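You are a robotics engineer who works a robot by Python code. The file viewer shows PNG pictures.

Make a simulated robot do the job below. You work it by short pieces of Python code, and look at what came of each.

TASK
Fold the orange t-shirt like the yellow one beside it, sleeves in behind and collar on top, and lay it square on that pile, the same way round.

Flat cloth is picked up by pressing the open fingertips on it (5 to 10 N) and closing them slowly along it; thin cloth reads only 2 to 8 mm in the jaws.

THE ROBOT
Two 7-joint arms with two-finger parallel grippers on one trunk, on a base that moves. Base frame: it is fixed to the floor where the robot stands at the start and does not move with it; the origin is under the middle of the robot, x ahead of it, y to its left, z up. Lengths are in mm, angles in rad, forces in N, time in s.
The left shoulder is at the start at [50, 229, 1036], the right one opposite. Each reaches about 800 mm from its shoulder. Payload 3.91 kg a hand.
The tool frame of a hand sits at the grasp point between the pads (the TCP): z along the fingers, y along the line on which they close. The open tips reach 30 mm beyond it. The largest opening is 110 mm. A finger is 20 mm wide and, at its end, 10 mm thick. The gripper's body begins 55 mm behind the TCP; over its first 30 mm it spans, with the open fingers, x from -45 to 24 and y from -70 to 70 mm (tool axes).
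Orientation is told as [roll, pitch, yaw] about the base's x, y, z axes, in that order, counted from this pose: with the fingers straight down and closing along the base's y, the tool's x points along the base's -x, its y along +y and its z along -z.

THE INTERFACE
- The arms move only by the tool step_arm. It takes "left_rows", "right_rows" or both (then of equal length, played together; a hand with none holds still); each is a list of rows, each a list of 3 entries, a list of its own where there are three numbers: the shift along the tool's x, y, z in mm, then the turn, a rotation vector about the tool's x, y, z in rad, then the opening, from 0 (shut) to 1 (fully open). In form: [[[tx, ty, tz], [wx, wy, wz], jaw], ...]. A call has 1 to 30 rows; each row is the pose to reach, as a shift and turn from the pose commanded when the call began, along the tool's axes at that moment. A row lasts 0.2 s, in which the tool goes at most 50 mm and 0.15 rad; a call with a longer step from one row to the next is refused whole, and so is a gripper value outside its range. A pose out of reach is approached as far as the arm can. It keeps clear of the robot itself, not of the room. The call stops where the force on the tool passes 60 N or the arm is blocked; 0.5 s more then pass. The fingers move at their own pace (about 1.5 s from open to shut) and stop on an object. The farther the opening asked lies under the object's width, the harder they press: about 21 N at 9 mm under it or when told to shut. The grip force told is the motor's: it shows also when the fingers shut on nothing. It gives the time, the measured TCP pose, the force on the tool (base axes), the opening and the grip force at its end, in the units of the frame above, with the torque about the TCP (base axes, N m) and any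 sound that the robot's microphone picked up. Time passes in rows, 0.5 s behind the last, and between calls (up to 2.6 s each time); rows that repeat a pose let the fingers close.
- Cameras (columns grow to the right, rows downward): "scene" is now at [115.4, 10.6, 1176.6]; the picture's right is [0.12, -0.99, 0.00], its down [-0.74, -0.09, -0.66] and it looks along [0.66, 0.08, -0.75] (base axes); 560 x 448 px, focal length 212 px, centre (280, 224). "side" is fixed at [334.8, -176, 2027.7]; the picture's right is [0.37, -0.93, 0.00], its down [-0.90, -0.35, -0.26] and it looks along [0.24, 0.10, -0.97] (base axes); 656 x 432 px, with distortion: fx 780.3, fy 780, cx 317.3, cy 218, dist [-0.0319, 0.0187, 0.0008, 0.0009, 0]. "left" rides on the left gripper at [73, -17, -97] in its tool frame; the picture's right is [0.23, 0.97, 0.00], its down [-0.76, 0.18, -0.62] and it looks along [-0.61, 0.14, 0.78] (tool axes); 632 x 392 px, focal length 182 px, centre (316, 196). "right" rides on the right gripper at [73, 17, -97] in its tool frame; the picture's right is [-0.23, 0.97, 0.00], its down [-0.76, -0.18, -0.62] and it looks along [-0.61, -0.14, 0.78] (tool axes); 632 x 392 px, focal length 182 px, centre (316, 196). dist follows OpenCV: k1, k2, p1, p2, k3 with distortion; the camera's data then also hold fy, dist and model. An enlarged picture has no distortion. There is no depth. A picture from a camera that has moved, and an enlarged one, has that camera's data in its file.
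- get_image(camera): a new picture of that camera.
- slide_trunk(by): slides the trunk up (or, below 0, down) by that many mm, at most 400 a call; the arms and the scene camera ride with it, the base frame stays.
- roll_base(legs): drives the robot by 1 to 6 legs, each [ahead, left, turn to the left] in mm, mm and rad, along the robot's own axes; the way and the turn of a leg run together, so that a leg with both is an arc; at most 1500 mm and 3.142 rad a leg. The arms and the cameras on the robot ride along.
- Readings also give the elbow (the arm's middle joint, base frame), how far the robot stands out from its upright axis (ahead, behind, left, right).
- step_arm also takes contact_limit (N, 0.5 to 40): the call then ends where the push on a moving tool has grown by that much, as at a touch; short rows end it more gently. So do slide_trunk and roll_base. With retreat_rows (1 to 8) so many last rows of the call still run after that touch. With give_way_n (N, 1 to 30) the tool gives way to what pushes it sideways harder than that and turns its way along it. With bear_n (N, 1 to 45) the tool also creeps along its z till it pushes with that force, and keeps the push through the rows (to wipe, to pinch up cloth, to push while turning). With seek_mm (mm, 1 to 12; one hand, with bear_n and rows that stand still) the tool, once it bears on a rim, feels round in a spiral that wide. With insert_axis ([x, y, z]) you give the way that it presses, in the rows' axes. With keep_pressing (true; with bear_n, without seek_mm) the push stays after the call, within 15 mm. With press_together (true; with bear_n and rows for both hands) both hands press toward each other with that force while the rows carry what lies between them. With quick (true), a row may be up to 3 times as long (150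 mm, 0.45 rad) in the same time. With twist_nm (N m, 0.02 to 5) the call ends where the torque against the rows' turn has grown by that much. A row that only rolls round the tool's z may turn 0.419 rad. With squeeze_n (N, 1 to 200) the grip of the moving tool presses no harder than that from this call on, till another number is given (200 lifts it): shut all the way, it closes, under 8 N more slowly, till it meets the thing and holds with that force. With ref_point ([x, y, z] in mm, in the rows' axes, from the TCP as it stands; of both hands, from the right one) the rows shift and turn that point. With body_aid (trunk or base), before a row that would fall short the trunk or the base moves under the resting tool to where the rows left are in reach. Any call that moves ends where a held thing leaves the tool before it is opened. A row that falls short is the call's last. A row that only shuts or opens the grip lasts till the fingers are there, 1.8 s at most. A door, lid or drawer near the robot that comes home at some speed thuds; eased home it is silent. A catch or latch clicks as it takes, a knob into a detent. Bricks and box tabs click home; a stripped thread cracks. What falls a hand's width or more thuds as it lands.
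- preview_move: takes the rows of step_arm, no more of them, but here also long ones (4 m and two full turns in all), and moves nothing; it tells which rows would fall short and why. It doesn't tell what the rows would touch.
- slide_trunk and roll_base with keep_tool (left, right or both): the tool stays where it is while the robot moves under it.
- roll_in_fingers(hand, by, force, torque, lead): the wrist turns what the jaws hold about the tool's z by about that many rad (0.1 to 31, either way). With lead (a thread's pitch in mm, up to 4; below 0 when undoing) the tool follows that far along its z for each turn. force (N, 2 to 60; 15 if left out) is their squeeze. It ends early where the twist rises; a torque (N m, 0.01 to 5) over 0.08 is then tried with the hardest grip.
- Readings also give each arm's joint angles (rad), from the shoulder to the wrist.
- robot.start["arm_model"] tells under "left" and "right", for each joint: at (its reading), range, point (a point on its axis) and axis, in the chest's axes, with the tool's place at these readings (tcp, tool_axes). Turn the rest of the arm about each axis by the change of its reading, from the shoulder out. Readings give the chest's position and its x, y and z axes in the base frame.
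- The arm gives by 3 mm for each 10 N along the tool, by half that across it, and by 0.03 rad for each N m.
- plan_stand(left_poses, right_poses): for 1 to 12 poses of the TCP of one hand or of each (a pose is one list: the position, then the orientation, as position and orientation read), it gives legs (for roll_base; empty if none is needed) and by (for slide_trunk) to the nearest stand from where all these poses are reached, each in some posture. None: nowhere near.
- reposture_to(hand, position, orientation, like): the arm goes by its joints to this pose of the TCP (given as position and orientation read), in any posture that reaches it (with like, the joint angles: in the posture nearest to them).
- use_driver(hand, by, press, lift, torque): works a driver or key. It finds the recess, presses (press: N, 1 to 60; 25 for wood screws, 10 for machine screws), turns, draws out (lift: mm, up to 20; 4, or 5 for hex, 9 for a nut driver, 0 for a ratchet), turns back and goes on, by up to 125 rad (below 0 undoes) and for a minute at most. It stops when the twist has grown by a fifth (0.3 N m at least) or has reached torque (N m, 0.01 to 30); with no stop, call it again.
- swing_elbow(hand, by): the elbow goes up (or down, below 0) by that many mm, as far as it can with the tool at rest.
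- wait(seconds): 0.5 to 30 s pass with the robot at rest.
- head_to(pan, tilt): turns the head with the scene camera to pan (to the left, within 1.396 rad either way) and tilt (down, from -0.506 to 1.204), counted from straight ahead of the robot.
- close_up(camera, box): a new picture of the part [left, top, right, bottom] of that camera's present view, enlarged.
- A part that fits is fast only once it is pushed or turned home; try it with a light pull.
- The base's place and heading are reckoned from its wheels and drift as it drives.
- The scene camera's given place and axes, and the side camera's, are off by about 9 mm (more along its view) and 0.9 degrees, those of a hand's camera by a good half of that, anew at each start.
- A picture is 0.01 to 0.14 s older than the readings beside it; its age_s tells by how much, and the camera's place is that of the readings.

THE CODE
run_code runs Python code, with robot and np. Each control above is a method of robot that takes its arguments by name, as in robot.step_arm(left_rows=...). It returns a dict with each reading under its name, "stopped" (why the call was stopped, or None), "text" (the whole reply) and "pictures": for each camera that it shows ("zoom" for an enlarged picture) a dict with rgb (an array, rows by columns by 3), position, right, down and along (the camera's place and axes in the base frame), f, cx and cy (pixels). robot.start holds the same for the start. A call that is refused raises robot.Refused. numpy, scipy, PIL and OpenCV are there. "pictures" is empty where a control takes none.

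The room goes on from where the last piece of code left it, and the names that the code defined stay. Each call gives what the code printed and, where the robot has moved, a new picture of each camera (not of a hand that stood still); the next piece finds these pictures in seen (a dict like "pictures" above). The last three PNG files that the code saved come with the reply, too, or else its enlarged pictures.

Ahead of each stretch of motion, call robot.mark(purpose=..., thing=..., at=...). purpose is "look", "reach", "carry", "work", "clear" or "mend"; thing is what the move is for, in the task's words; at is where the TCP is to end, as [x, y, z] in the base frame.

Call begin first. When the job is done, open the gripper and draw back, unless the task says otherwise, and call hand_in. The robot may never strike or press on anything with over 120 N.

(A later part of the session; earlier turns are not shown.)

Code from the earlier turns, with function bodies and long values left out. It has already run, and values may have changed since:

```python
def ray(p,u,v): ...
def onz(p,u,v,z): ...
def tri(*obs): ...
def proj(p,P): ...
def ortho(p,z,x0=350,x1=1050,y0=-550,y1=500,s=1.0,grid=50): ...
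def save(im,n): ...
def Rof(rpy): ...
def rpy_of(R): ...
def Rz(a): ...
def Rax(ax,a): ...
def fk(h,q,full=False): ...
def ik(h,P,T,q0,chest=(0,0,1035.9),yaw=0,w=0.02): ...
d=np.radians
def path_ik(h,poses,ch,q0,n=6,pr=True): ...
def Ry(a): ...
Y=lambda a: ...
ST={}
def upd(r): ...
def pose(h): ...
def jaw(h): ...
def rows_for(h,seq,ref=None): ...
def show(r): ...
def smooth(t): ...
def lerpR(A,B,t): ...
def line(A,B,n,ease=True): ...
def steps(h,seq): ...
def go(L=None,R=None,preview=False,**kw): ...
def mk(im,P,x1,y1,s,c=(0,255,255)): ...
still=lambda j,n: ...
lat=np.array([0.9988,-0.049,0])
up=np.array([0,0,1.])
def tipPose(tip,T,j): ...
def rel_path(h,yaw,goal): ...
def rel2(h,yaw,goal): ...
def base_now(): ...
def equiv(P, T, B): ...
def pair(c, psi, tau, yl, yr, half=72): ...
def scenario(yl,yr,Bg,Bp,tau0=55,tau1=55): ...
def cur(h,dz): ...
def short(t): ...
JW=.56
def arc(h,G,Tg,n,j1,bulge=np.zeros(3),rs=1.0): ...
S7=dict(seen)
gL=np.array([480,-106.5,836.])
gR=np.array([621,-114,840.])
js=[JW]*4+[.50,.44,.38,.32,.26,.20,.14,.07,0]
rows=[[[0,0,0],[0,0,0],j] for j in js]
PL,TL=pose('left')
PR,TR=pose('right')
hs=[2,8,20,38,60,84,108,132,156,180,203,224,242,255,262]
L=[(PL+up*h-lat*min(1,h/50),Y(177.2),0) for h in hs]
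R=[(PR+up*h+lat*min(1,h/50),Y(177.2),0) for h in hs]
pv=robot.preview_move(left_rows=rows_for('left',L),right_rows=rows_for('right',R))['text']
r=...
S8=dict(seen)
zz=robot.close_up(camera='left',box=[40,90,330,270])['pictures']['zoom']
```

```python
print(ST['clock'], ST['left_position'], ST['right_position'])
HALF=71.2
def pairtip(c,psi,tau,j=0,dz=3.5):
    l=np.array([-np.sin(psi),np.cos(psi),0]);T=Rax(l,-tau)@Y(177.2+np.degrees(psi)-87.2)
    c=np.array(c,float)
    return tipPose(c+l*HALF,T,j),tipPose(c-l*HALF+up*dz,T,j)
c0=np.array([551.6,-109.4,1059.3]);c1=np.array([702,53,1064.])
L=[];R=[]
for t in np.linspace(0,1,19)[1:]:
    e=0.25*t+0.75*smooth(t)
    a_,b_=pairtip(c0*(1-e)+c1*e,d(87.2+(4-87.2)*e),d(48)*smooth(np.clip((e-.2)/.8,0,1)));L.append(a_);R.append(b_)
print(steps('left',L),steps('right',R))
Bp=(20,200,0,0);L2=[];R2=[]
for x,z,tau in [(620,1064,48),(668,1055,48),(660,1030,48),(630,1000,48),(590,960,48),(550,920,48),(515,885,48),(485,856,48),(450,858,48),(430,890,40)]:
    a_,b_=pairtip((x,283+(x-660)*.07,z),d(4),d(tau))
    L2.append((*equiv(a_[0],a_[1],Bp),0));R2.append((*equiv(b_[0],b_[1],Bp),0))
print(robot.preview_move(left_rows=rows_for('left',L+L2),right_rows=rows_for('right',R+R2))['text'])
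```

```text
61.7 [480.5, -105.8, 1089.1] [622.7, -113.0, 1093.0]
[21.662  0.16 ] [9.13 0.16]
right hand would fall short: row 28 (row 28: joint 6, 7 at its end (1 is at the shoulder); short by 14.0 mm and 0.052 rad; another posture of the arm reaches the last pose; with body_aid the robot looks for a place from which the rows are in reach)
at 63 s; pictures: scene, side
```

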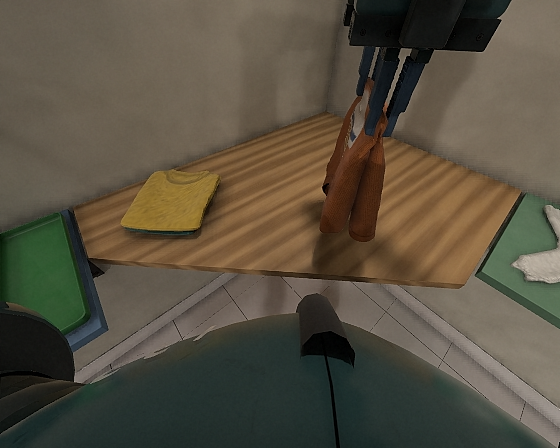

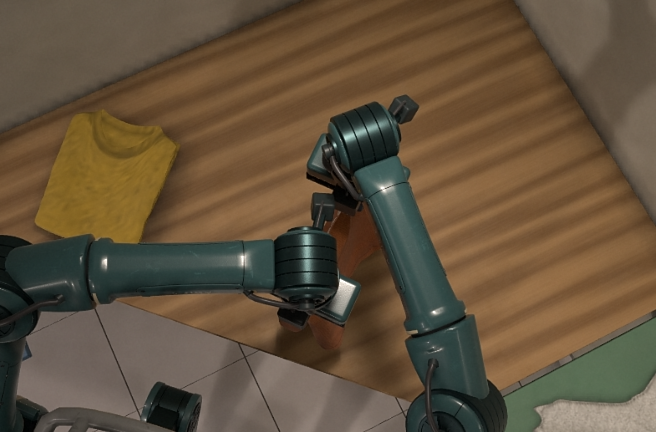

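```python
def turn_rows(c1,n,tau=48):
    L=[];R=[]
    for t in np.linspace(0,1,n+1)[1:]:
        e=0.35*t+0.65*smooth(t)
        a_,b_=pairtip(c0*(1-e)+c1*e,d(87.2+(4-87.2)*e),d(tau)*smooth(np.clip((e-.15)/.85,0,1)));L.append(a_);R.append(b_)
    return L,R
for Bp in [(20,200,0,0),(20,240,0,0),(0,240,0,0),(0,200,0,0),(0,240,d(-6),0),(-20,240,0,0)]:
  for te in (48,58):
    c1=equiv([620,280,1064.],np.eye(3),Bp)[0]
    L,R=turn_rows(c1,12);L2=[];R2=[]
    for x,z,tau in [(620,1064,48),(675,1055,48),(660,1030,48),(630,1000,48),(590,960,(48+te)/2),(550,920,te),(515,885,te),(485,856,te),(465,856,te),(440,858,te),(420,890,te),(400,950,te)]:
        a_,b_=pairtip((x,283+(x-660)*.07,z),d(4),d(tau))
        L2.append((*equiv(a_[0],a_[1],Bp),0));R2.append((*equiv(b_[0],b_[1],Bp),0))
    print(np.round(Bp,2),te,short(robot.preview_move(left_rows=rows_for('left',L+L2),right_rows=rows_for('right',R+R2))['text']))
```

```text
[ 20 200   0   0] 48 left hand would fall short: row 23, 24 (row 23: joint 4 at its end ; short by 36.0 mm and 0.0 rad | right hand would fall short: row 23, 24 (row 23: joint 6, 7 at its end ; short by 26.0 mm and 0.0 rad
[ 20 200   0   0] 58 left hand would fall short: row 22, 23, 24 (row 22: joint 4 at its end ; short by 15.0 mm and 0.0 rad | right hand would fall short: row 20, 21, 22, 23, 24 (row 20: joint 5, 7 at its end ; short by 23.0 mm and 0.017 rad
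[ 20 240   0   0] 48 right hand would fall short: row 23, 24 (row 23: joint 6, 7 at its end ; short by 11.0 mm and 0.0 rad
[ 20 240   0   0] 58 left hand would fall short: row 23, 24 (row 23: joint 4 at its end ; short by 19.0 mm and 0.0 rad | right hand would fall short: row 20, 21, 22, 23, 24 (row 20: joint 5, 7 at its end ; short by 17.0 mm and 0.0 rad
[  0 240   0   0] 48 right hand would fall short: row 24 (row 24: joint 6, 7 at its end ; short by 48.0 mm and 0.0 rad
[  0 240   0   0] 58 left hand would fall short: row 24 (row 24: joint 4 at its end ; short by 43.0 mm and 0.0 rad | right hand would fall short: row 20, 21, 22, 24 (row 20: joint 5, 7 at its end ; short by 8.0 mm and 0.0 rad
[  0 200   0   0] 48 left hand would fall short: row 24 (row 24: joint 4 at its end ; short by 62.0 mm and 0.0 rad | right hand would fall short: row 24 (row 24: joint 6, 7 at its end ; short by 64.0 mm and 0.0 rad
[  0 200   0   0] 58 left hand would fall short: row 23, 24 (row 23: joint 4 at its end ; short by 29.0 mm and 0.0 rad | right hand would fall short: row 20, 21, 22, 23, 24 (row 20: joint 5, 7 at its end ; short by 13.0 mm and 0.017 rad
[ 0.0e+00  2.4e+02 -1.0e-01  0.0e+00] 48 left hand would fall short: row 23, 24 (row 23: joint 4 at its end ; short by 5.0 mm and 0.0 rad | right hand would fall short: row 24 (row 24: joint 6, 7 at its end ; short by 6.0 mm and 0.0 rad
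[ 0.0e+00  2.4e+02 -1.0e-01  0.0e+00] 58 left hand would fall short: row 23, 24 (row 23: joint 4 at its end ; short by 32.0 mm and 0.0 rad | right hand would fall short: row 21, 22, 24 (row 21: joint 5, 7 at its end ; short by 11.0 mm and 0.0 rad
[-20 240   0   0] 48 right hand would fall short: row 24 (row 24: joint 6, 7 at its end ; short by 11.0 mm and 0.0 rad
[-20 240   0   0] 58 right hand would fall short: row 21, 22, 24 (row 21: joint 5, 7 at its end ; short by 11.0 mm and 0.017 rad
at 63 s; pictures: scene, side
```

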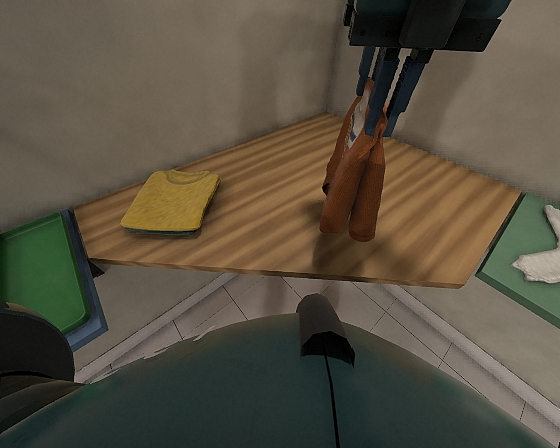

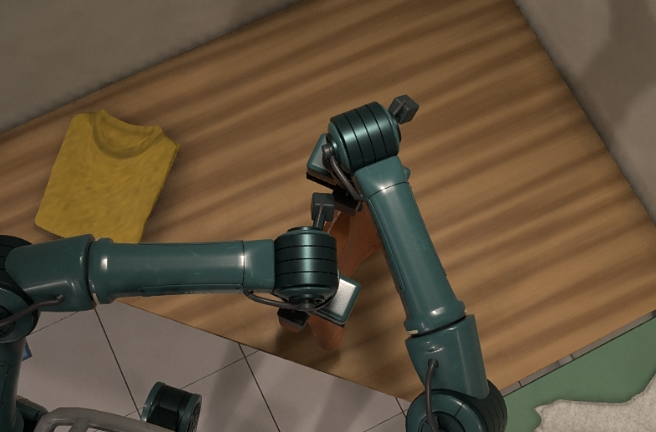

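```python
Bp=(-10,240,0,0)
c1=equiv([610,279,1066.],np.eye(3),Bp)[0]
L,R=turn_rows(c1,22)
pv=robot.preview_move(left_rows=rows_for('left',L),right_rows=rows_for('right',R))['text'];print(c1,pv,steps('left',L),steps('right',R))
if 'every row is in reach' in pv and max(steps('left',L)[1],steps('right',R)[1])<.149:
    robot.mark(purpose='carry',thing='folded orange t-shirt to the pile, turned the same way round',at=[583,349,1086])
    r=go(L,R)
    if r['stopped'] is None and 'out of reach' not in r['text'] and min(r['left_grip_width'],r['right_grip_width'])>4:
        r=upd(robot.roll_base(legs=[[-111,270,0]]));show(r)
```

```text
[ 721.7    9.4 1066. ] every row is in reach [16.122  0.124] [6.642 0.124]
stopped None
clock: 67.4
left_position: [693.7, 79.8, 1086.0]
left_orientation: [-0.836, 0.0, 1.646]
left_force: [-0.9, 0.4, -2.8]
left_wrist_torque: [-0.07, -0.31, -0.09]
left_grip_width: 7.6
left_finger_force: 15.1
left_joint angles: [2.361, 0.394, -2.096, 1.583, -1.648, 1.082, -0.295]
left_elbow: [365.1, 303.2, 1237.0]
right_position: [704.5, -63.1, 1089.5]
right_orientation: [-0.838, 0.002, 1.643]
right_force: [-0.3, -1.2, -1.1]
right_wrist_torque: [0.12, -0.14, 0.19]
right_grip_width: 7.1
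right_finger_force: 14.3
right_joint angles: [2.454, 0.138, -2.278, 1.433, -1.372, 0.838, 2.721]
right_elbow: [358.0, -285.8, 1267.1]
left joints allow a turn about the tool's z of: [2.618, -3.316]
right joints allow a turn about the tool's z of: [0.349, -5.76]
trunk travel left (down, up): [-256.0, 247.0]
robot x, y, heading: [102.1, -33.2, 0.007]
chest position: [102.0, -29.8, 1036.5]
stopped None
clock: 70.7
left_position: [581.7, 345.7, 1085.4]
left_orientation: [-0.836, 0.0, 1.64]
left_force: [-1.5, 0.1, -2.4]
left_wrist_torque: [-0.07, -0.32, -0.07]
left_grip_width: 7.6
left_finger_force: 15.3
left_joint angles: [2.36, 0.396, -2.096, 1.583, -1.649, 1.082, -0.295]
left_elbow: [254.1, 570.0, 1236.9]
right_position: [591.5, 202.4, 1089.4]
right_orientation: [-0.838, 0.002, 1.639]
right_force: [-0.1, -0.7, -1.0]
right_wrist_torque: [0.1, -0.11, 0.14]
right_grip_width: 7.1
right_finger_force: 14.1
right_joint angles: [2.454, 0.14, -2.278, 1.435, -1.372, 0.838, 2.719]
right_elbow: [243.9, -19.0, 1267.1]
trunk travel left (down, up): [-256.0, 247.0]
robot x, y, heading: [-7.9, 237.4, -0.004]
chest position: [-11.0, 239.3, 1036.3]
at 71 s; pictures: scene, right, left, side
```

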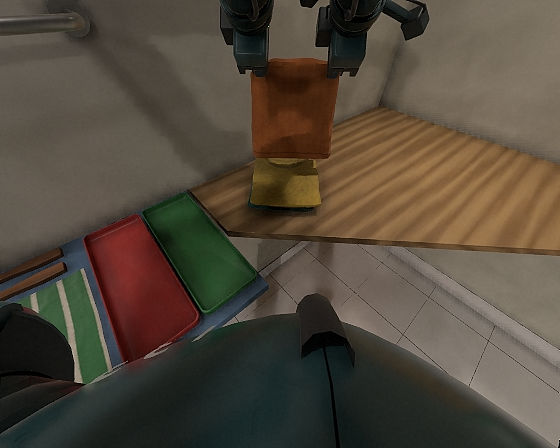

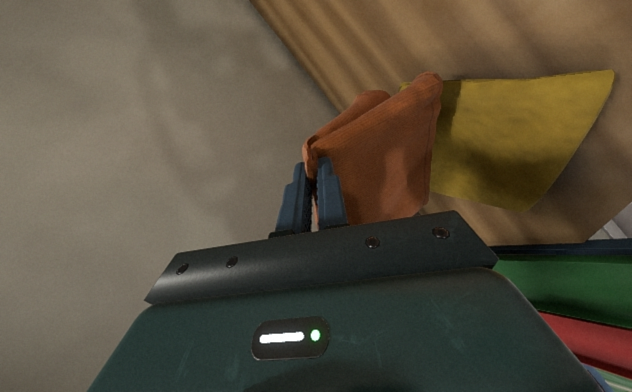

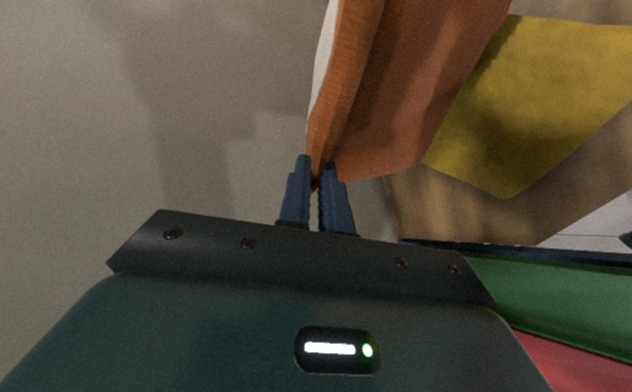

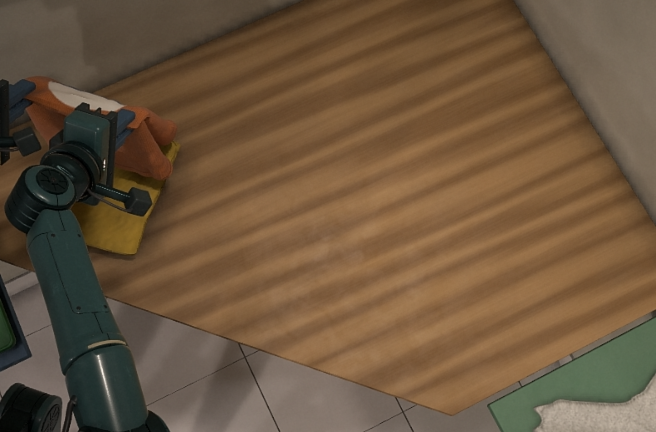

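```python
S9=dict(seen)
zc=robot.close_up(camera='scene',box=[225,120,350,220])['pictures']['zoom']
zd3=robot.close_up(camera='side',box=[10,60,230,270])['pictures']['zoom']
zr3=robot.close_up(camera='right',box=[290,40,632,250])['pictures']['zoom']
for z in (zc,zd3,zr3): print(z['rgb'].shape)
```

```text
(448, 560, 3)
(437, 656, 3)
(392, 632, 3)
at 71 s; pictures: 136_zoom.png, 137_zoom.png, 138_zoom.png
```

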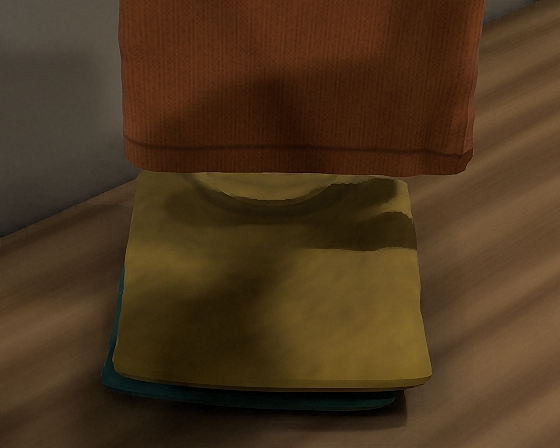

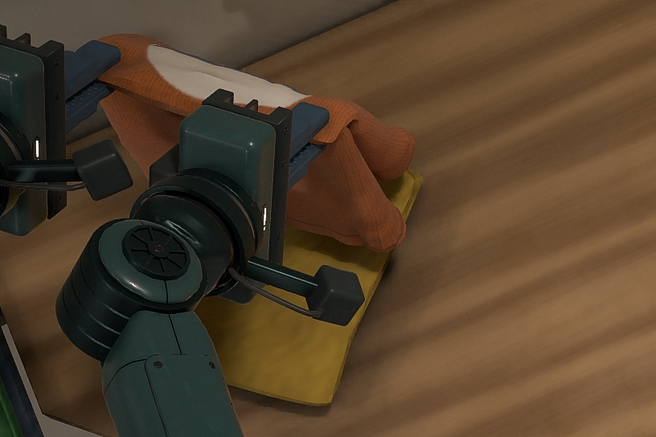

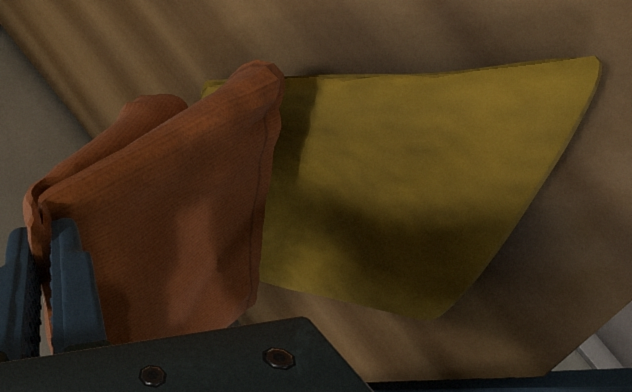

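```python
l9=S9['left']
print('hem right corner',tri((zc,462,173),(zd3,388,250),(zr3,283,78)))
print('hem left corner',tri((zc,130,170),(zr3,256,303),(l9,420,162)))
print('collar half right end',tri((zd3,405,165),(zr3,170,97)))
print('pile near right',tri((zc,430,376),(zd3,331,402),(zr3,598,60)),onz(zr3,598,60,836))
print('pile near left',tri((zc,115,370),(zr3,438,318),(l9,511,198)),onz(zr3,438,318,836),onz(l9,511,198,834))
print('pile far right',tri((zd3,422,177),(zr3,207,84)),onz(zr3,207,84,834))
for h in ('left','right'):
    P,T=pose(h);tip=P+30*T[:,2];print(h,tip.round(1),proj(zd3,tip).round(),proj(zd3,tip+T[:,1]*13).round(),proj(zd3,tip-T[:,1]*13).round())
save(ortho(S9['right'],836,420,720,140,440,2.5),'o1.png');save(ortho(S9['left'],834,420,720,140,440,2.5),'o2.png');save(ortho(zc,836,420,720,140,440,2.5),'o3.png')
```

```text
hem right corner (array([593.9, 183.6, 884.7]), [0.9, 5.1, 4.4])
hem left corner (array([576.8, 365.8, 882.3]), [6.2, 0.5, 6.5])
collar half right end (array([643.3, 182.8, 931.6]), [2.3, 2.3])
pile near right (array([481.3, 192.2, 828.1]), [4.4, 6.8, 2.8]) [484.61938109 191.58973443 836.        ]
pile near left (array([468. , 358.9, 830.2]), [4.1, 1.4, 5.0]) [469.88710983 355.65305524 836.        ] [468.43841385 352.78987079 834.        ]
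pile far right (array([664.8, 196.9, 842.8]), [3.9, 3.9]) [670.76033432 203.14409246 834.        ]
left [ 603.9  347.2 1065.3] [[108.  55.]] [[108.  73.]] [[108.  37.]]
right [ 613.8  203.9 1069.3] [[314. 115.]] [[312. 133.]] [[315.  97.]]
at 71 s; pictures: o1.png, o2.png, o3.png
```

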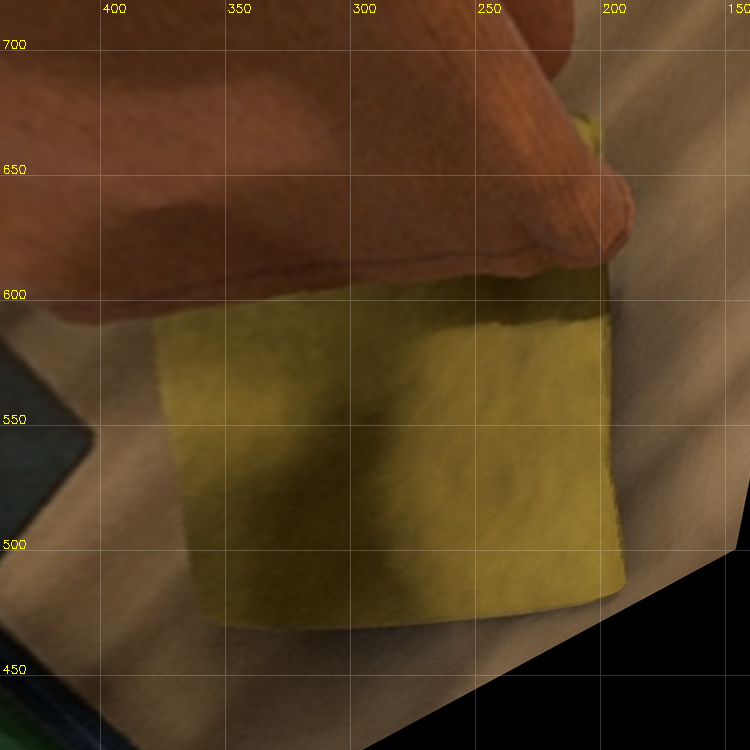

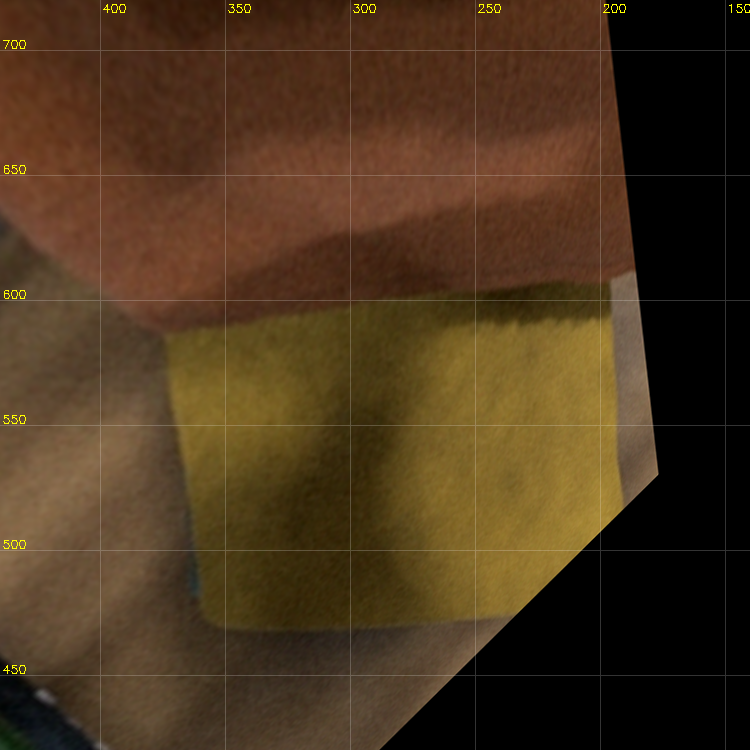

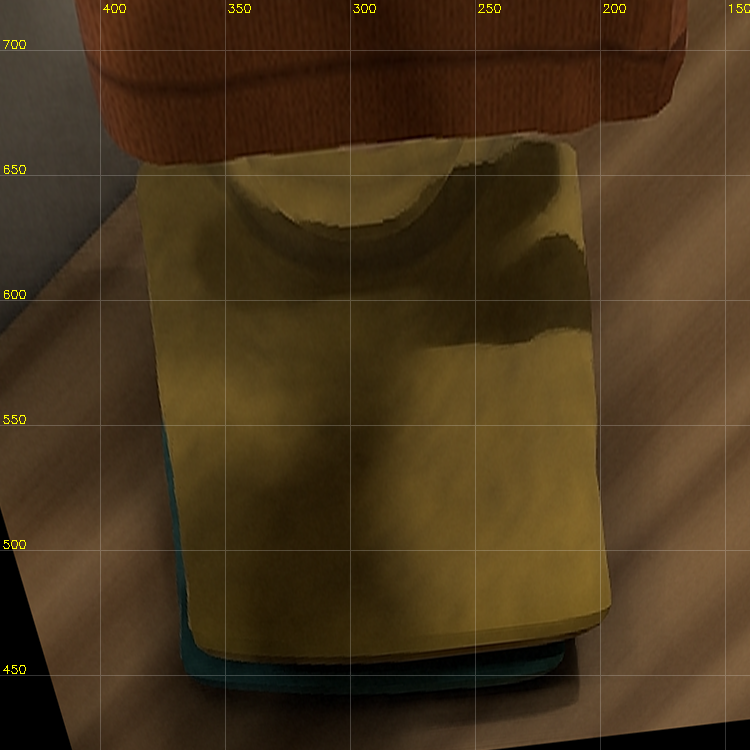

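```python
def mkrows(pts):
    L=[];R=[]
    for p in pts:
        x,y,z,tau=p[:4];j=p[4] if len(p)>4 else 0
        a_,b_=pairtip((x,y,z),d(4),d(tau),j);L.append(a_);R.append(b_)
    return L,R
A1=[(612,275.5,1065,48),(622,275.5,1063,48),(637,275.5,1060,48),(654,275.5,1056,48),(670,275,1051,48),(683,275,1045,48),(692,275,1038,48),(697,275,1031,48),(699,275,1024,48)]
A2=[(696,275,1016,48),(687,275.5,1009,48),(673,276.5,1001,48),(656,278,992,48),(638,279.5,980,48),(620,281,967,48),(602,281.5,953,48),(585,281.5,939,48)]
A3=[(568,281,924,48),(552,280,909,48),(537,279,894,48),(523,278,880,48),(511,277.5,869,48),(502,277,861,48),(497,276.5,857,48)]
L,R=mkrows(A1+A2+A3)
pv=robot.preview_move(left_rows=rows_for('left',L),right_rows=rows_for('right',R))['text'];print(pv,steps('left',L),steps('right',R))
if 'every row is in reach' in pv:
    robot.mark(purpose='carry',thing='lay the folded orange t-shirt on the pile',at=L[-1][0].round().tolist())
    r=go(*mkrows(A1))
    zc=robot.close_up(camera='scene',box=[225,110,350,220])
    zd3=robot.close_up(camera='side',box=[10,20,250,250])
```

```text
every row is in reach [2.2809e+01 2.0000e-03] [2.2809e+01 3.0000e-03]
stopped None
clock: 73.4
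left_position: [671.6, 344.5, 1044.8]
left_orientation: [-0.836, 0.002, 1.64]
left_force: [-1.3, 0.1, -2.4]
left_wrist_torque: [-0.04, -0.28, -0.04]
left_grip_width: 7.6
left_finger_force: 14.3
left_joint angles: [2.133, 0.264, -2.098, 1.201, -1.663, 0.97, -0.469]
left_elbow: [303.0, 529.9, 1190.0]
right_position: [682.0, 202.9, 1047.2]
right_orientation: [-0.84, 0.004, 1.641]
right_force: [-0.3, -1.4, -1.0]
right_wrist_torque: [0.14, -0.15, 0.19]
right_grip_width: 7.1
right_finger_force: 13.5
right_joint angles: [2.149, 0.049, -2.217, 1.012, -1.41, 0.834, 2.499]
right_elbow: [304.0, 8.7, 1196.1]
left joints allow a turn about the tool's z of: [2.443, -3.491]
right joints allow a turn about the tool's z of: [0.524, -5.411]
trunk travel left (down, up): [-256.0, 247.0]
robot x, y, heading: [-8.0, 237.6, -0.004]
chest position: [-11.1, 239.3, 1036.5]
at 74 s; pictures: scene, right, left, side, 141_zoom.png, 142_zoom.png
```

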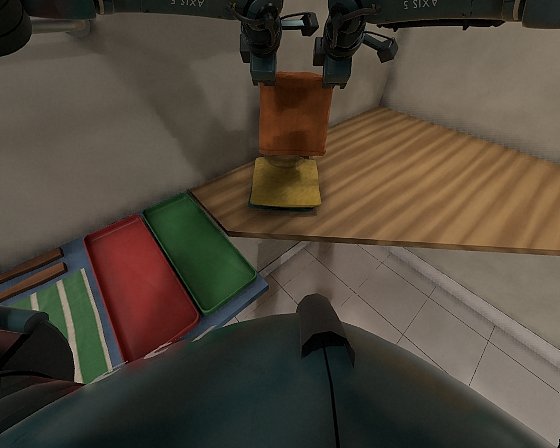

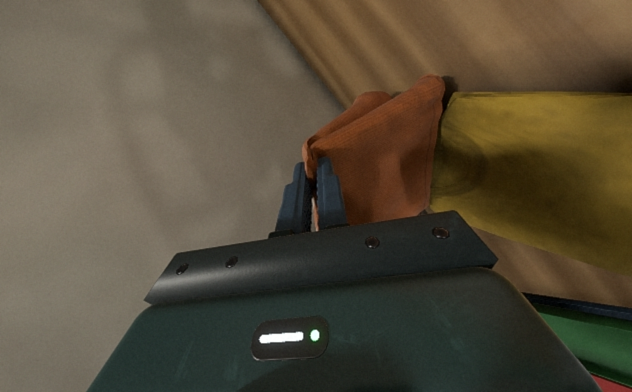

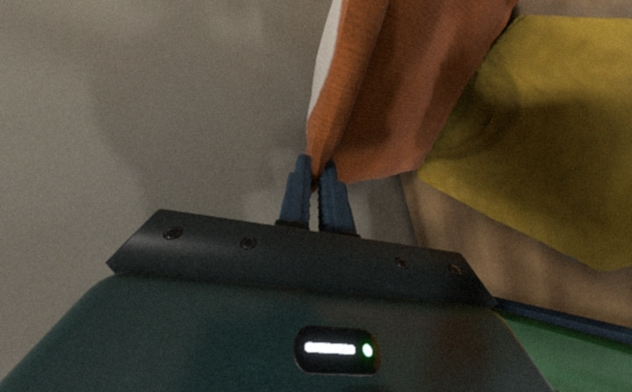

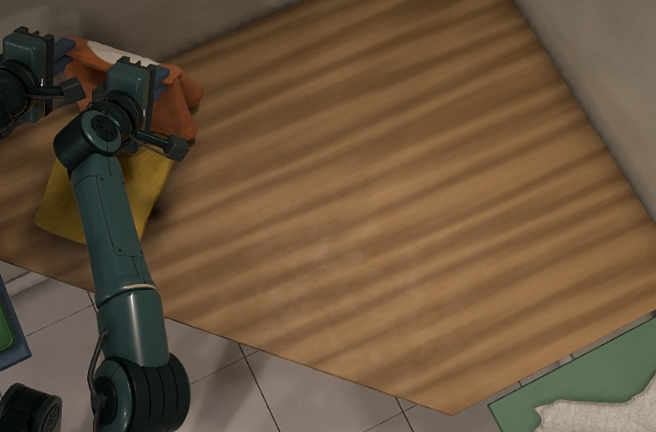

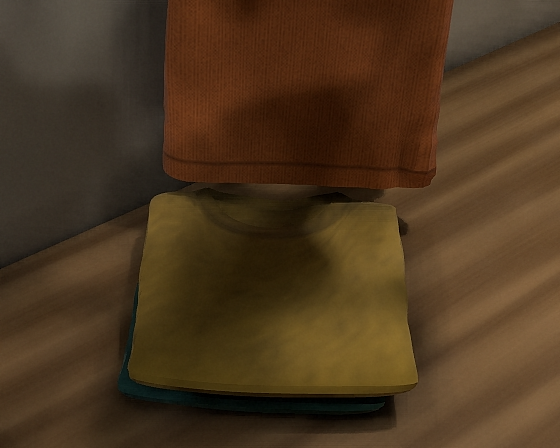

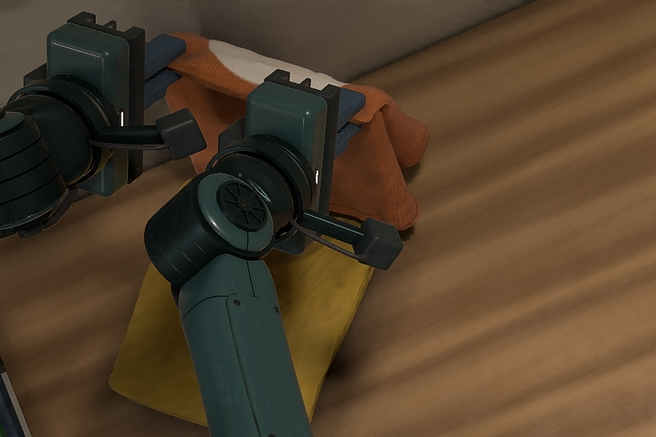

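```python
A2=[(695,277,1017,48),(686,280,1010,48),(672,282,1002,48),(656,283.5,992,48),(638,284,980,48),(620,284,967,48),(602,283.5,953,48),(585,282.5,939,48)]
r=go(*mkrows(A2))
zc=robot.close_up(camera='scene',box=[225,110,350,220])
zd3=robot.close_up(camera='side',box=[10,40,250,270])
zr3=robot.close_up(camera='right',box=[260,20,632,250])
```

```text
stopped None
clock: 75.9
left_position: [558.5, 352.1, 958.2]
left_orientation: [-0.838, 0.002, 1.642]
left_force: [-1.3, 0.3, -2.7]
left_wrist_torque: [-0.06, -0.36, -0.09]
left_grip_width: 7.6
left_finger_force: 15.1
left_joint angles: [2.192, 0.45, -2.18, 1.843, -2.014, 1.033, 0.073]
left_elbow: [280.1, 587.0, 1193.1]
right_position: [567.0, 210.1, 962.7]
right_orientation: [-0.836, -0.002, 1.639]
right_force: [-0.7, -1.2, -1.2]
right_wrist_torque: [0.15, -0.21, 0.2]
right_grip_width: 7.1
right_finger_force: 14.3
right_joint angles: [1.908, 0.346, -1.813, 1.686, -2.107, 1.196, 3.009]
right_elbow: [320.0, -78.0, 1130.0]
left joints allow a turn about the tool's z of: [3.142, -3.665]
right joints allow a turn about the tool's z of: [0.698, -6.283]
trunk travel left (down, up): [-256.0, 247.0]
robot x, y, heading: [-8.0, 237.6, -0.004]
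chest position: [-11.1, 239.5, 1036.2]
at 76 s; pictures: scene, right, left, side, 145_zoom.png, 146_zoom.png, 147_zoom.png
```

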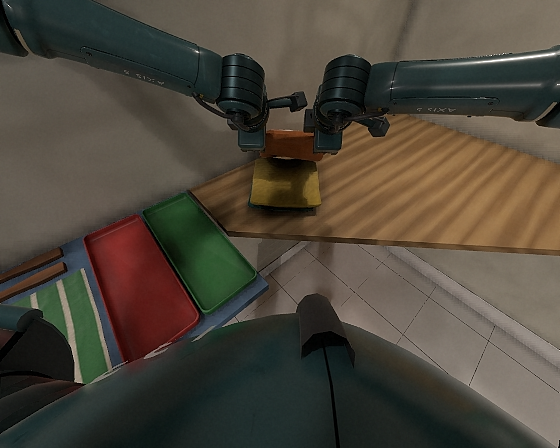

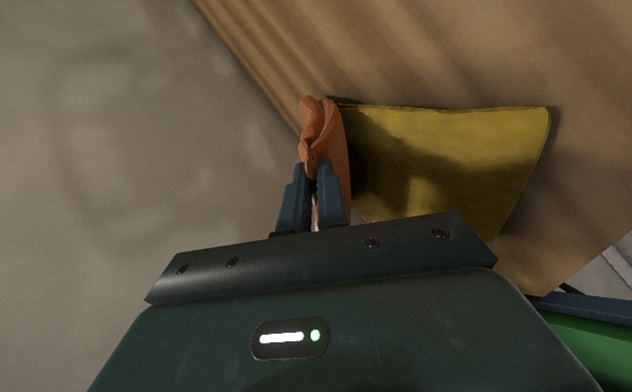

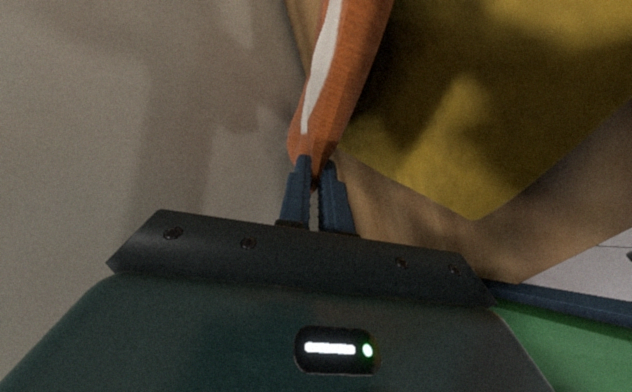

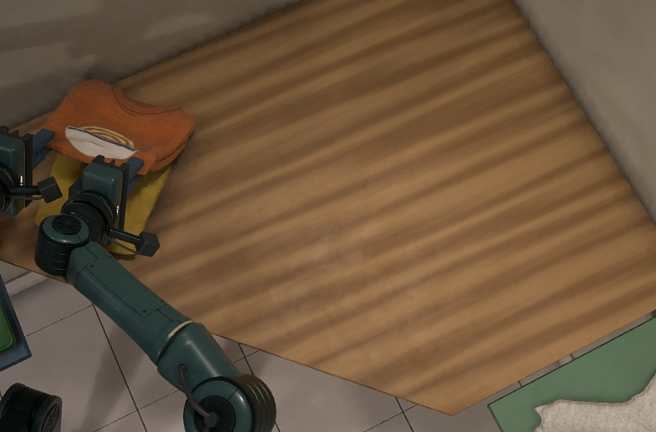

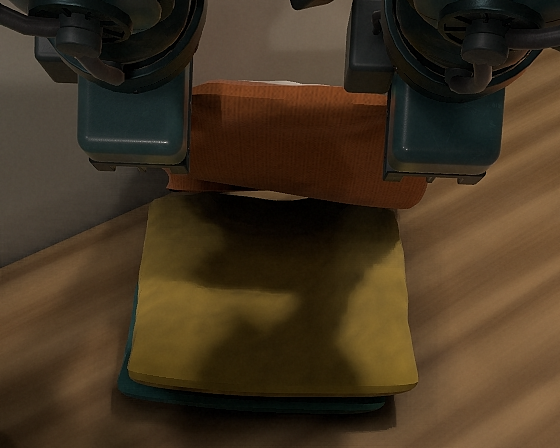

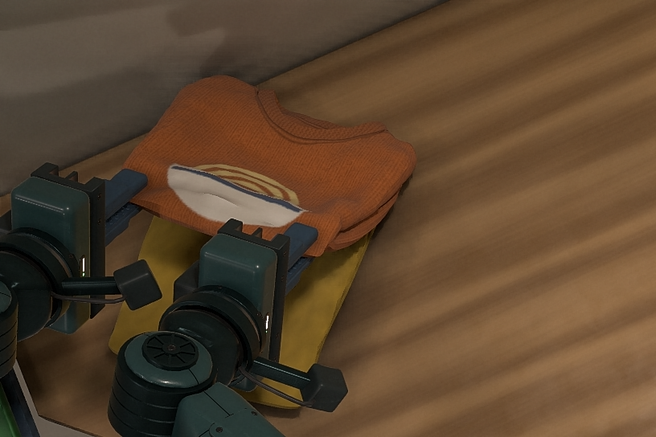

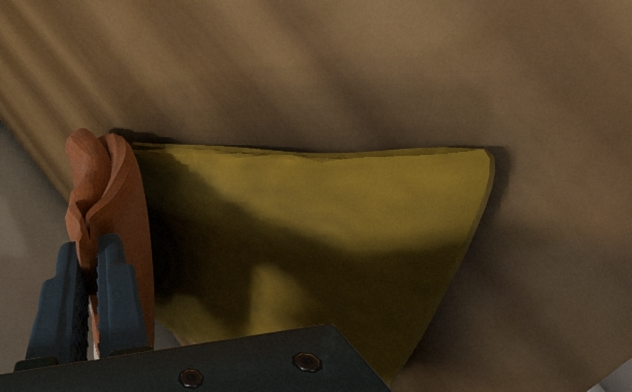

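```python
A3=[(569,281.5,925,48),(553,280.5,910,48),(538,279.5,895,48),(524,278.5,881,48),(512,278,870,48),(503,277.5,862,48),(498,277,858,48)]
L,R=mkrows(A3)
pv=robot.preview_move(left_rows=rows_for('left',L),right_rows=rows_for('right',R))['text'];print(pv,steps('left',L),steps('right',R))
if 'every row is in reach' in pv:
    r=go(L,R)
    zc=robot.close_up(camera='scene',box=[225,130,350,230])['pictures']['zoom']
    zd3=robot.close_up(camera='side',box=[0,70,240,290])['pictures']['zoom']
    save(zc['rgb'],'o1.png');save(zd3['rgb'],'o2.png');save(ortho(zd3,850,420,740,140,440,2.5),'o3.png')
```

```text
every row is in reach [2.1954e+01 2.0000e-03] [2.1954e+01 3.0000e-03]
stopped None
clock: 79.2
left_position: [470.7, 347.1, 878.2]
left_orientation: [-0.836, 0.0, 1.642]
left_force: [-1.1, 0.1, -2.2]
left_wrist_torque: [-0.07, -0.32, -0.07]
left_grip_width: 7.6
left_finger_force: 15.2
left_joint angles: [2.093, 0.449, -2.236, 2.173, -2.295, 1.197, 0.466]
left_elbow: [295.1, 587.0, 1169.0]
right_position: [480.8, 204.2, 882.7]
right_orientation: [-0.841, -0.002, 1.642]
right_force: [0.0, -1.2, -0.8]
right_wrist_torque: [0.16, -0.15, 0.2]
right_grip_width: 7.1
right_finger_force: 13.8
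right_joint angles: [1.358, 0.436, -1.447, 2.035, -2.569, 1.595, 3.012]
right_elbow: [321.0, -105.0, 978.2]
left joints allow a turn about the tool's z of: [3.665, -3.491]
right joints allow a turn about the tool's z of: [0.349, -6.283]
trunk travel left (down, up): [-256.0, 247.0]
robot x, y, heading: [-8.0, 237.6, -0.004]
chest position: [-11.1, 239.4, 1036.7]
at 79 s; pictures: scene, right, left, side, o1.png, o2.png, o3.png
```

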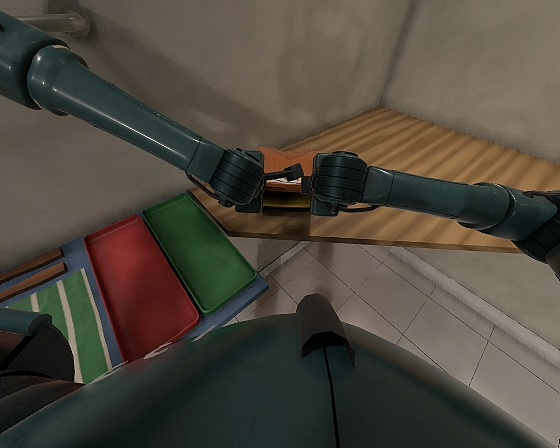

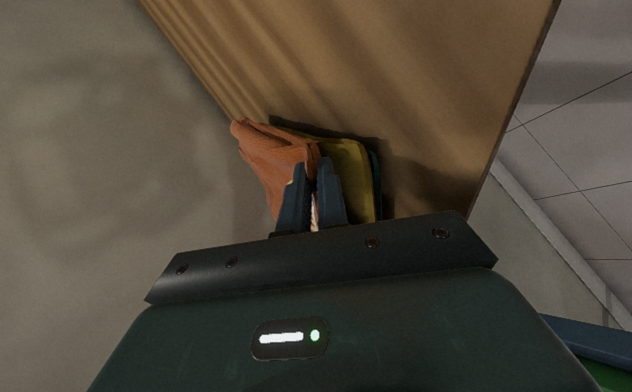

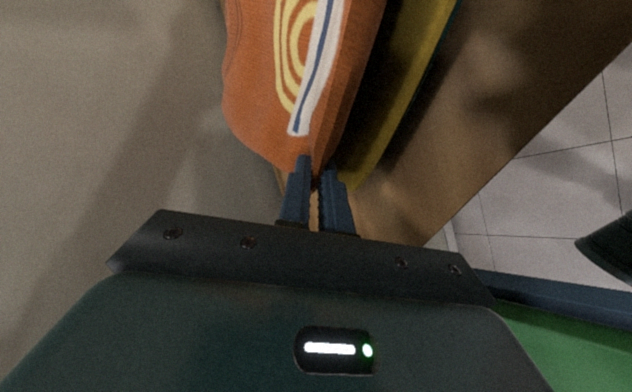

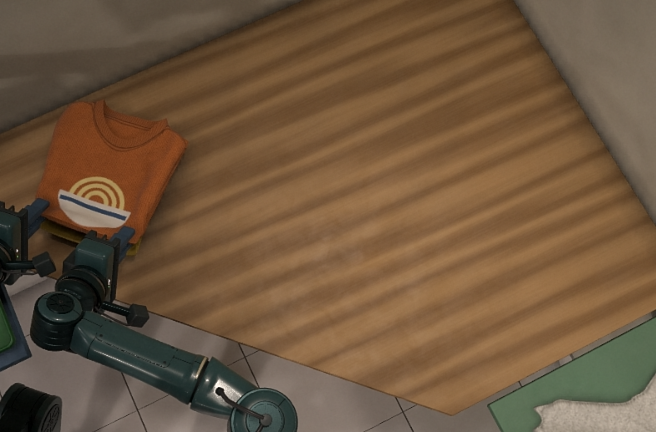

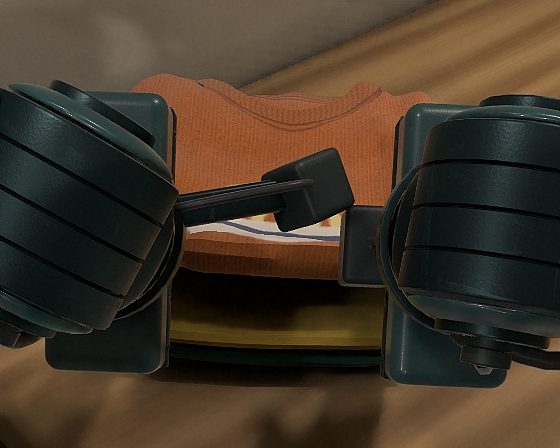

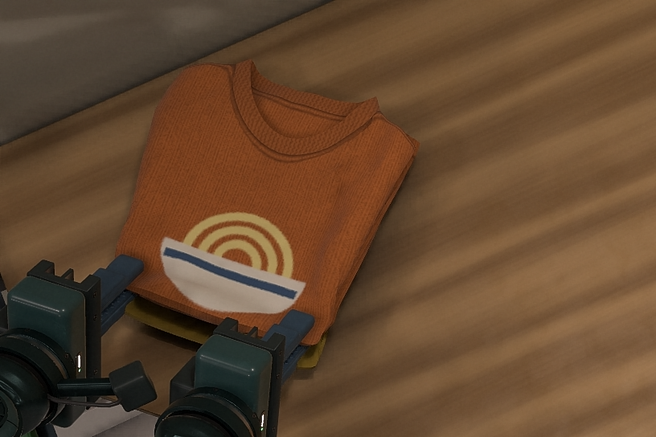

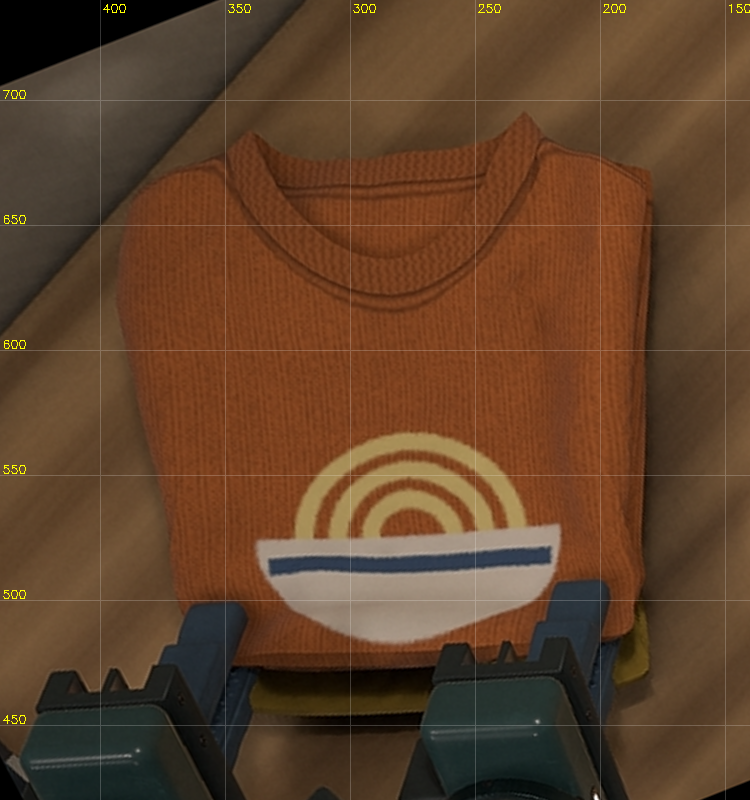

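```python
A4=[(494,276.8,854,48),(490,276.5,851.5,48),(488,276.4,850.5,48)]
A5=[(486,276.3,852,48,.14),(483,276.1,854,48,.2),(476,275.6,858,48,.22),(464,274.8,866,47,.23),(451,274,879,44,.26),(440,273,900,39,.32),(433,272.5,928,32,.42),(430,272,958,25,.55),(430,272,985,19,.68),(430,272,1003,15,.8),(430,272,1010,14,.9)]
L,R=mkrows(A4+A5)
for i in range(len(L)):
    s=smooth(np.clip((i-7)/6,0,1))
    L[i]=(L[i][0]+np.array([0,35*s,0]),L[i][1],L[i][2]);R[i]=(R[i][0]+np.array([0,-90*s,0]),R[i][1],R[i][2])
pv=robot.preview_move(left_rows=rows_for('left',L),right_rows=rows_for('right',R))['text'];print(pv,steps('left',L),steps('right',R))
robot.mark(purpose='carry',thing='set the folded orange t-shirt square on the pile',at=L[2][0].round().tolist())
r=go(L[:3],R[:3])
zr3=robot.close_up(camera='right',box=[210,90,430,230])['pictures']['zoom']
zd3=robot.close_up(camera='side',box=[0,70,240,290])['pictures']['zoom']
zl3=robot.close_up(camera='left',box=[190,60,450,230])['pictures']['zoom']
save(zr3['rgb'],'o1.png');save(zl3['rgb'],'o2.png');save(ortho(zd3,855,420,740,140,440,2.5),'o3.png')
```

```text
every row is in reach [32.778  0.122] [38.593  0.122]
stopped None
clock: 80.0
left_position: [460.1, 345.6, 871.6]
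left_orientation: [-0.838, 0.0, 1.642]
left_force: [-1.1, 0.5, -2.0]
left_wrist_torque: [-0.06, -0.35, -0.07]
left_grip_width: 7.6
left_finger_force: 15.1
left_joint angles: [2.075, 0.44, -2.239, 2.203, -2.323, 1.223, 0.504]
left_elbow: [297.9, 585.0, 1165.2]
right_position: [470.2, 203.9, 874.0]
right_orientation: [-0.834, -0.002, 1.642]
right_force: [-0.1, -1.8, -0.2]
right_wrist_torque: [0.17, -0.14, 0.22]
right_grip_width: 7.1
right_finger_force: 13.7
right_joint angles: [1.307, 0.435, -1.428, 2.065, -2.604, 1.625, 3.007]
right_elbow: [317.1, -104.1, 964.1]
left joints allow a turn about the tool's z of: [3.84, -3.316]
right joints allow a turn about the tool's z of: [0.349, -6.283]
the left forearm leant on something, up to 4 N
trunk travel left (down, up): [-256.0, 247.0]
robot x, y, heading: [-8.1, 237.5, -0.004]
chest position: [-11.3, 238.8, 1037.4]
at 80 s; pictures: scene, right, left, side, o1.png, o2.png, o3.png
```

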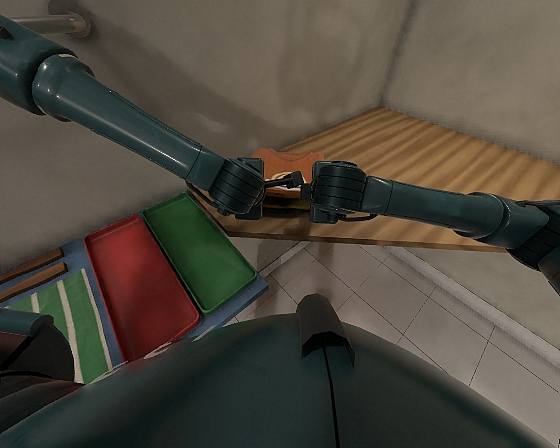

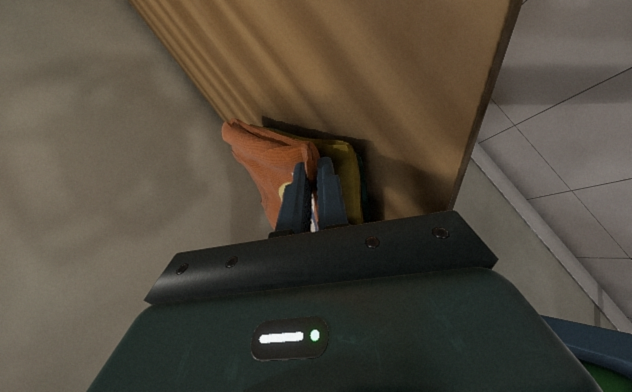

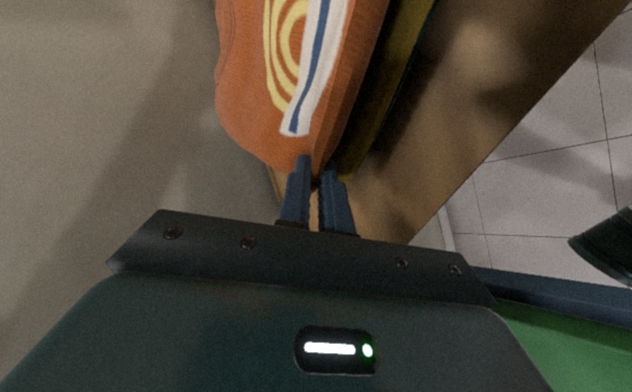

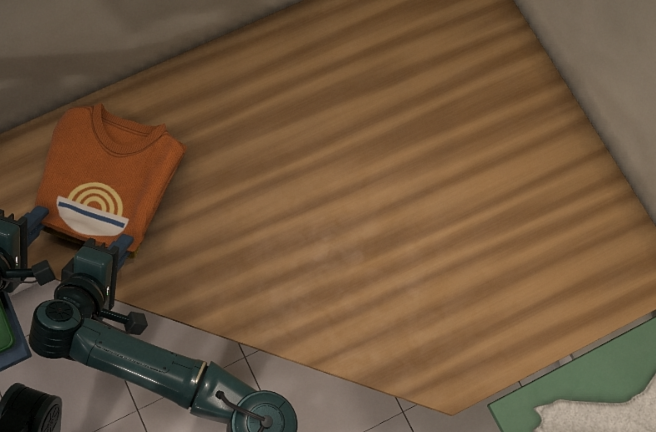

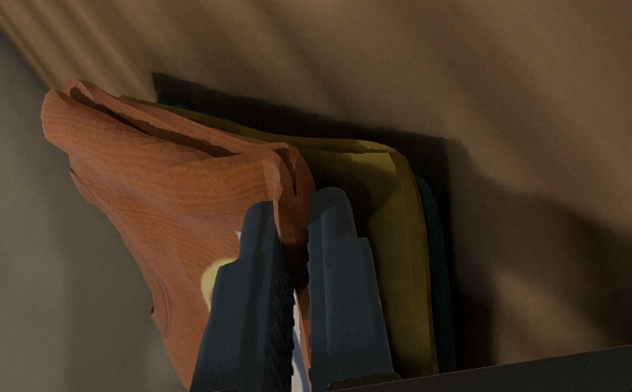

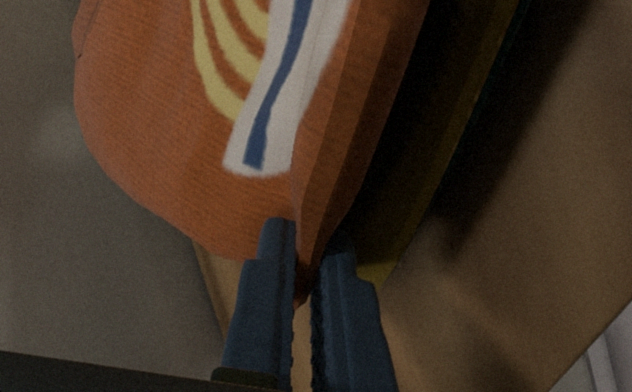

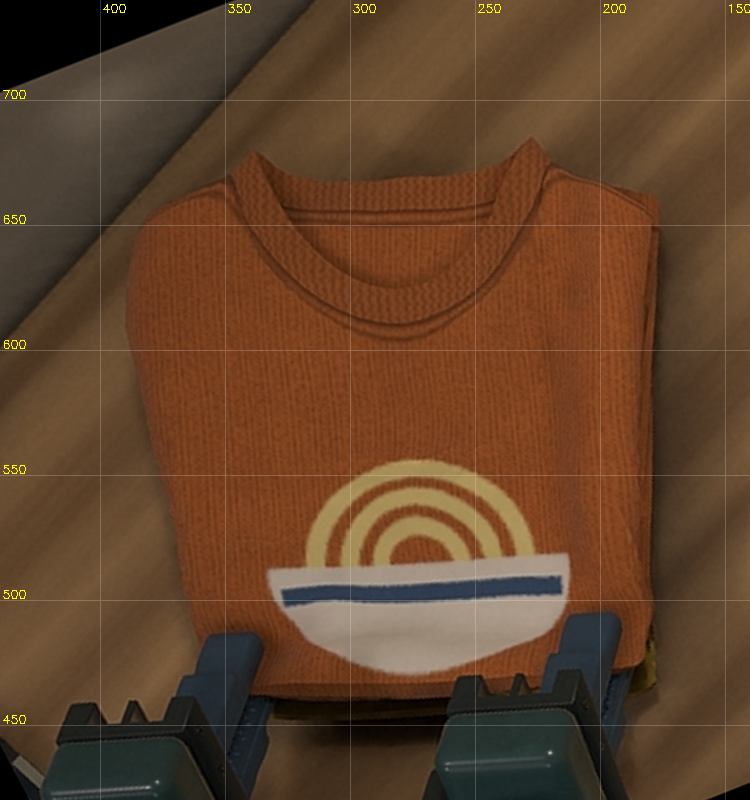

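```python
S10=dict(seen)
sc10=S10['scene']
nW=np.array([-0.664,-0.748,0]);pW=np.array([707,394,0.])
def onwall(p,u,v,off=0):
    o,dd=ray(p,u,v);t=((pW+nW*off-o)@nW)/(dd@nW);return (o+dd*t).round()
print('rail mount on wall',onwall(S9['scene'],80,22))
for off in (40,60,80): print(off,onwall(S9['scene'],66,20,off),onwall(S9['scene'],0,25,off))
ch=np.array(ST['chest position'])
for h in('left','right'):
    P,T,pts=fk(h,ST[h+'_joint angles'],True);print(h,[(p+ch).round().tolist() for p in pts], [round(float((p+ch-pW)@nW)) for p in pts])
a1=robot.close_up(camera='scene',box=[0,0,160,128])
a2=robot.close_up(camera='scene',box=[240,140,360,236])
a3=robot.close_up(camera='side',box=[0,190,200,380])
```

```text
rail mount on wall [ 490.  587. 1141.]
40 [ 449.  569. 1146.] [ 401.  612. 1146.]
60 [ 434.  556. 1148.] [ 388.  597. 1147.]
80 [ 420.  542. 1149.] [ 375.  581. 1148.]
left [[39.0, 403.0, 1037.0], [39.0, 468.0, 1037.0], [112.0, 507.0, 1078.0], [296.0, 586.0, 1165.0], [317.0, 505.0, 1113.0], [319.0, 337.0, 998.0], [359.0, 340.0, 961.0]] [437, 389, 310, 129, 176, 301, 271]
right [[39.0, 74.0, 1037.0], [39.0, 10.0, 1037.0], [120.0, -29.0, 1015.0], [319.0, -103.0, 965.0], [336.0, -7.0, 974.0], [330.0, 195.0, 1002.0], [371.0, 199.0, 965.0]] [683, 731, 706, 629, 546, 399, 369]
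at 80 s; pictures: 160_zoom.png, 161_zoom.png, 162_zoom.png
```

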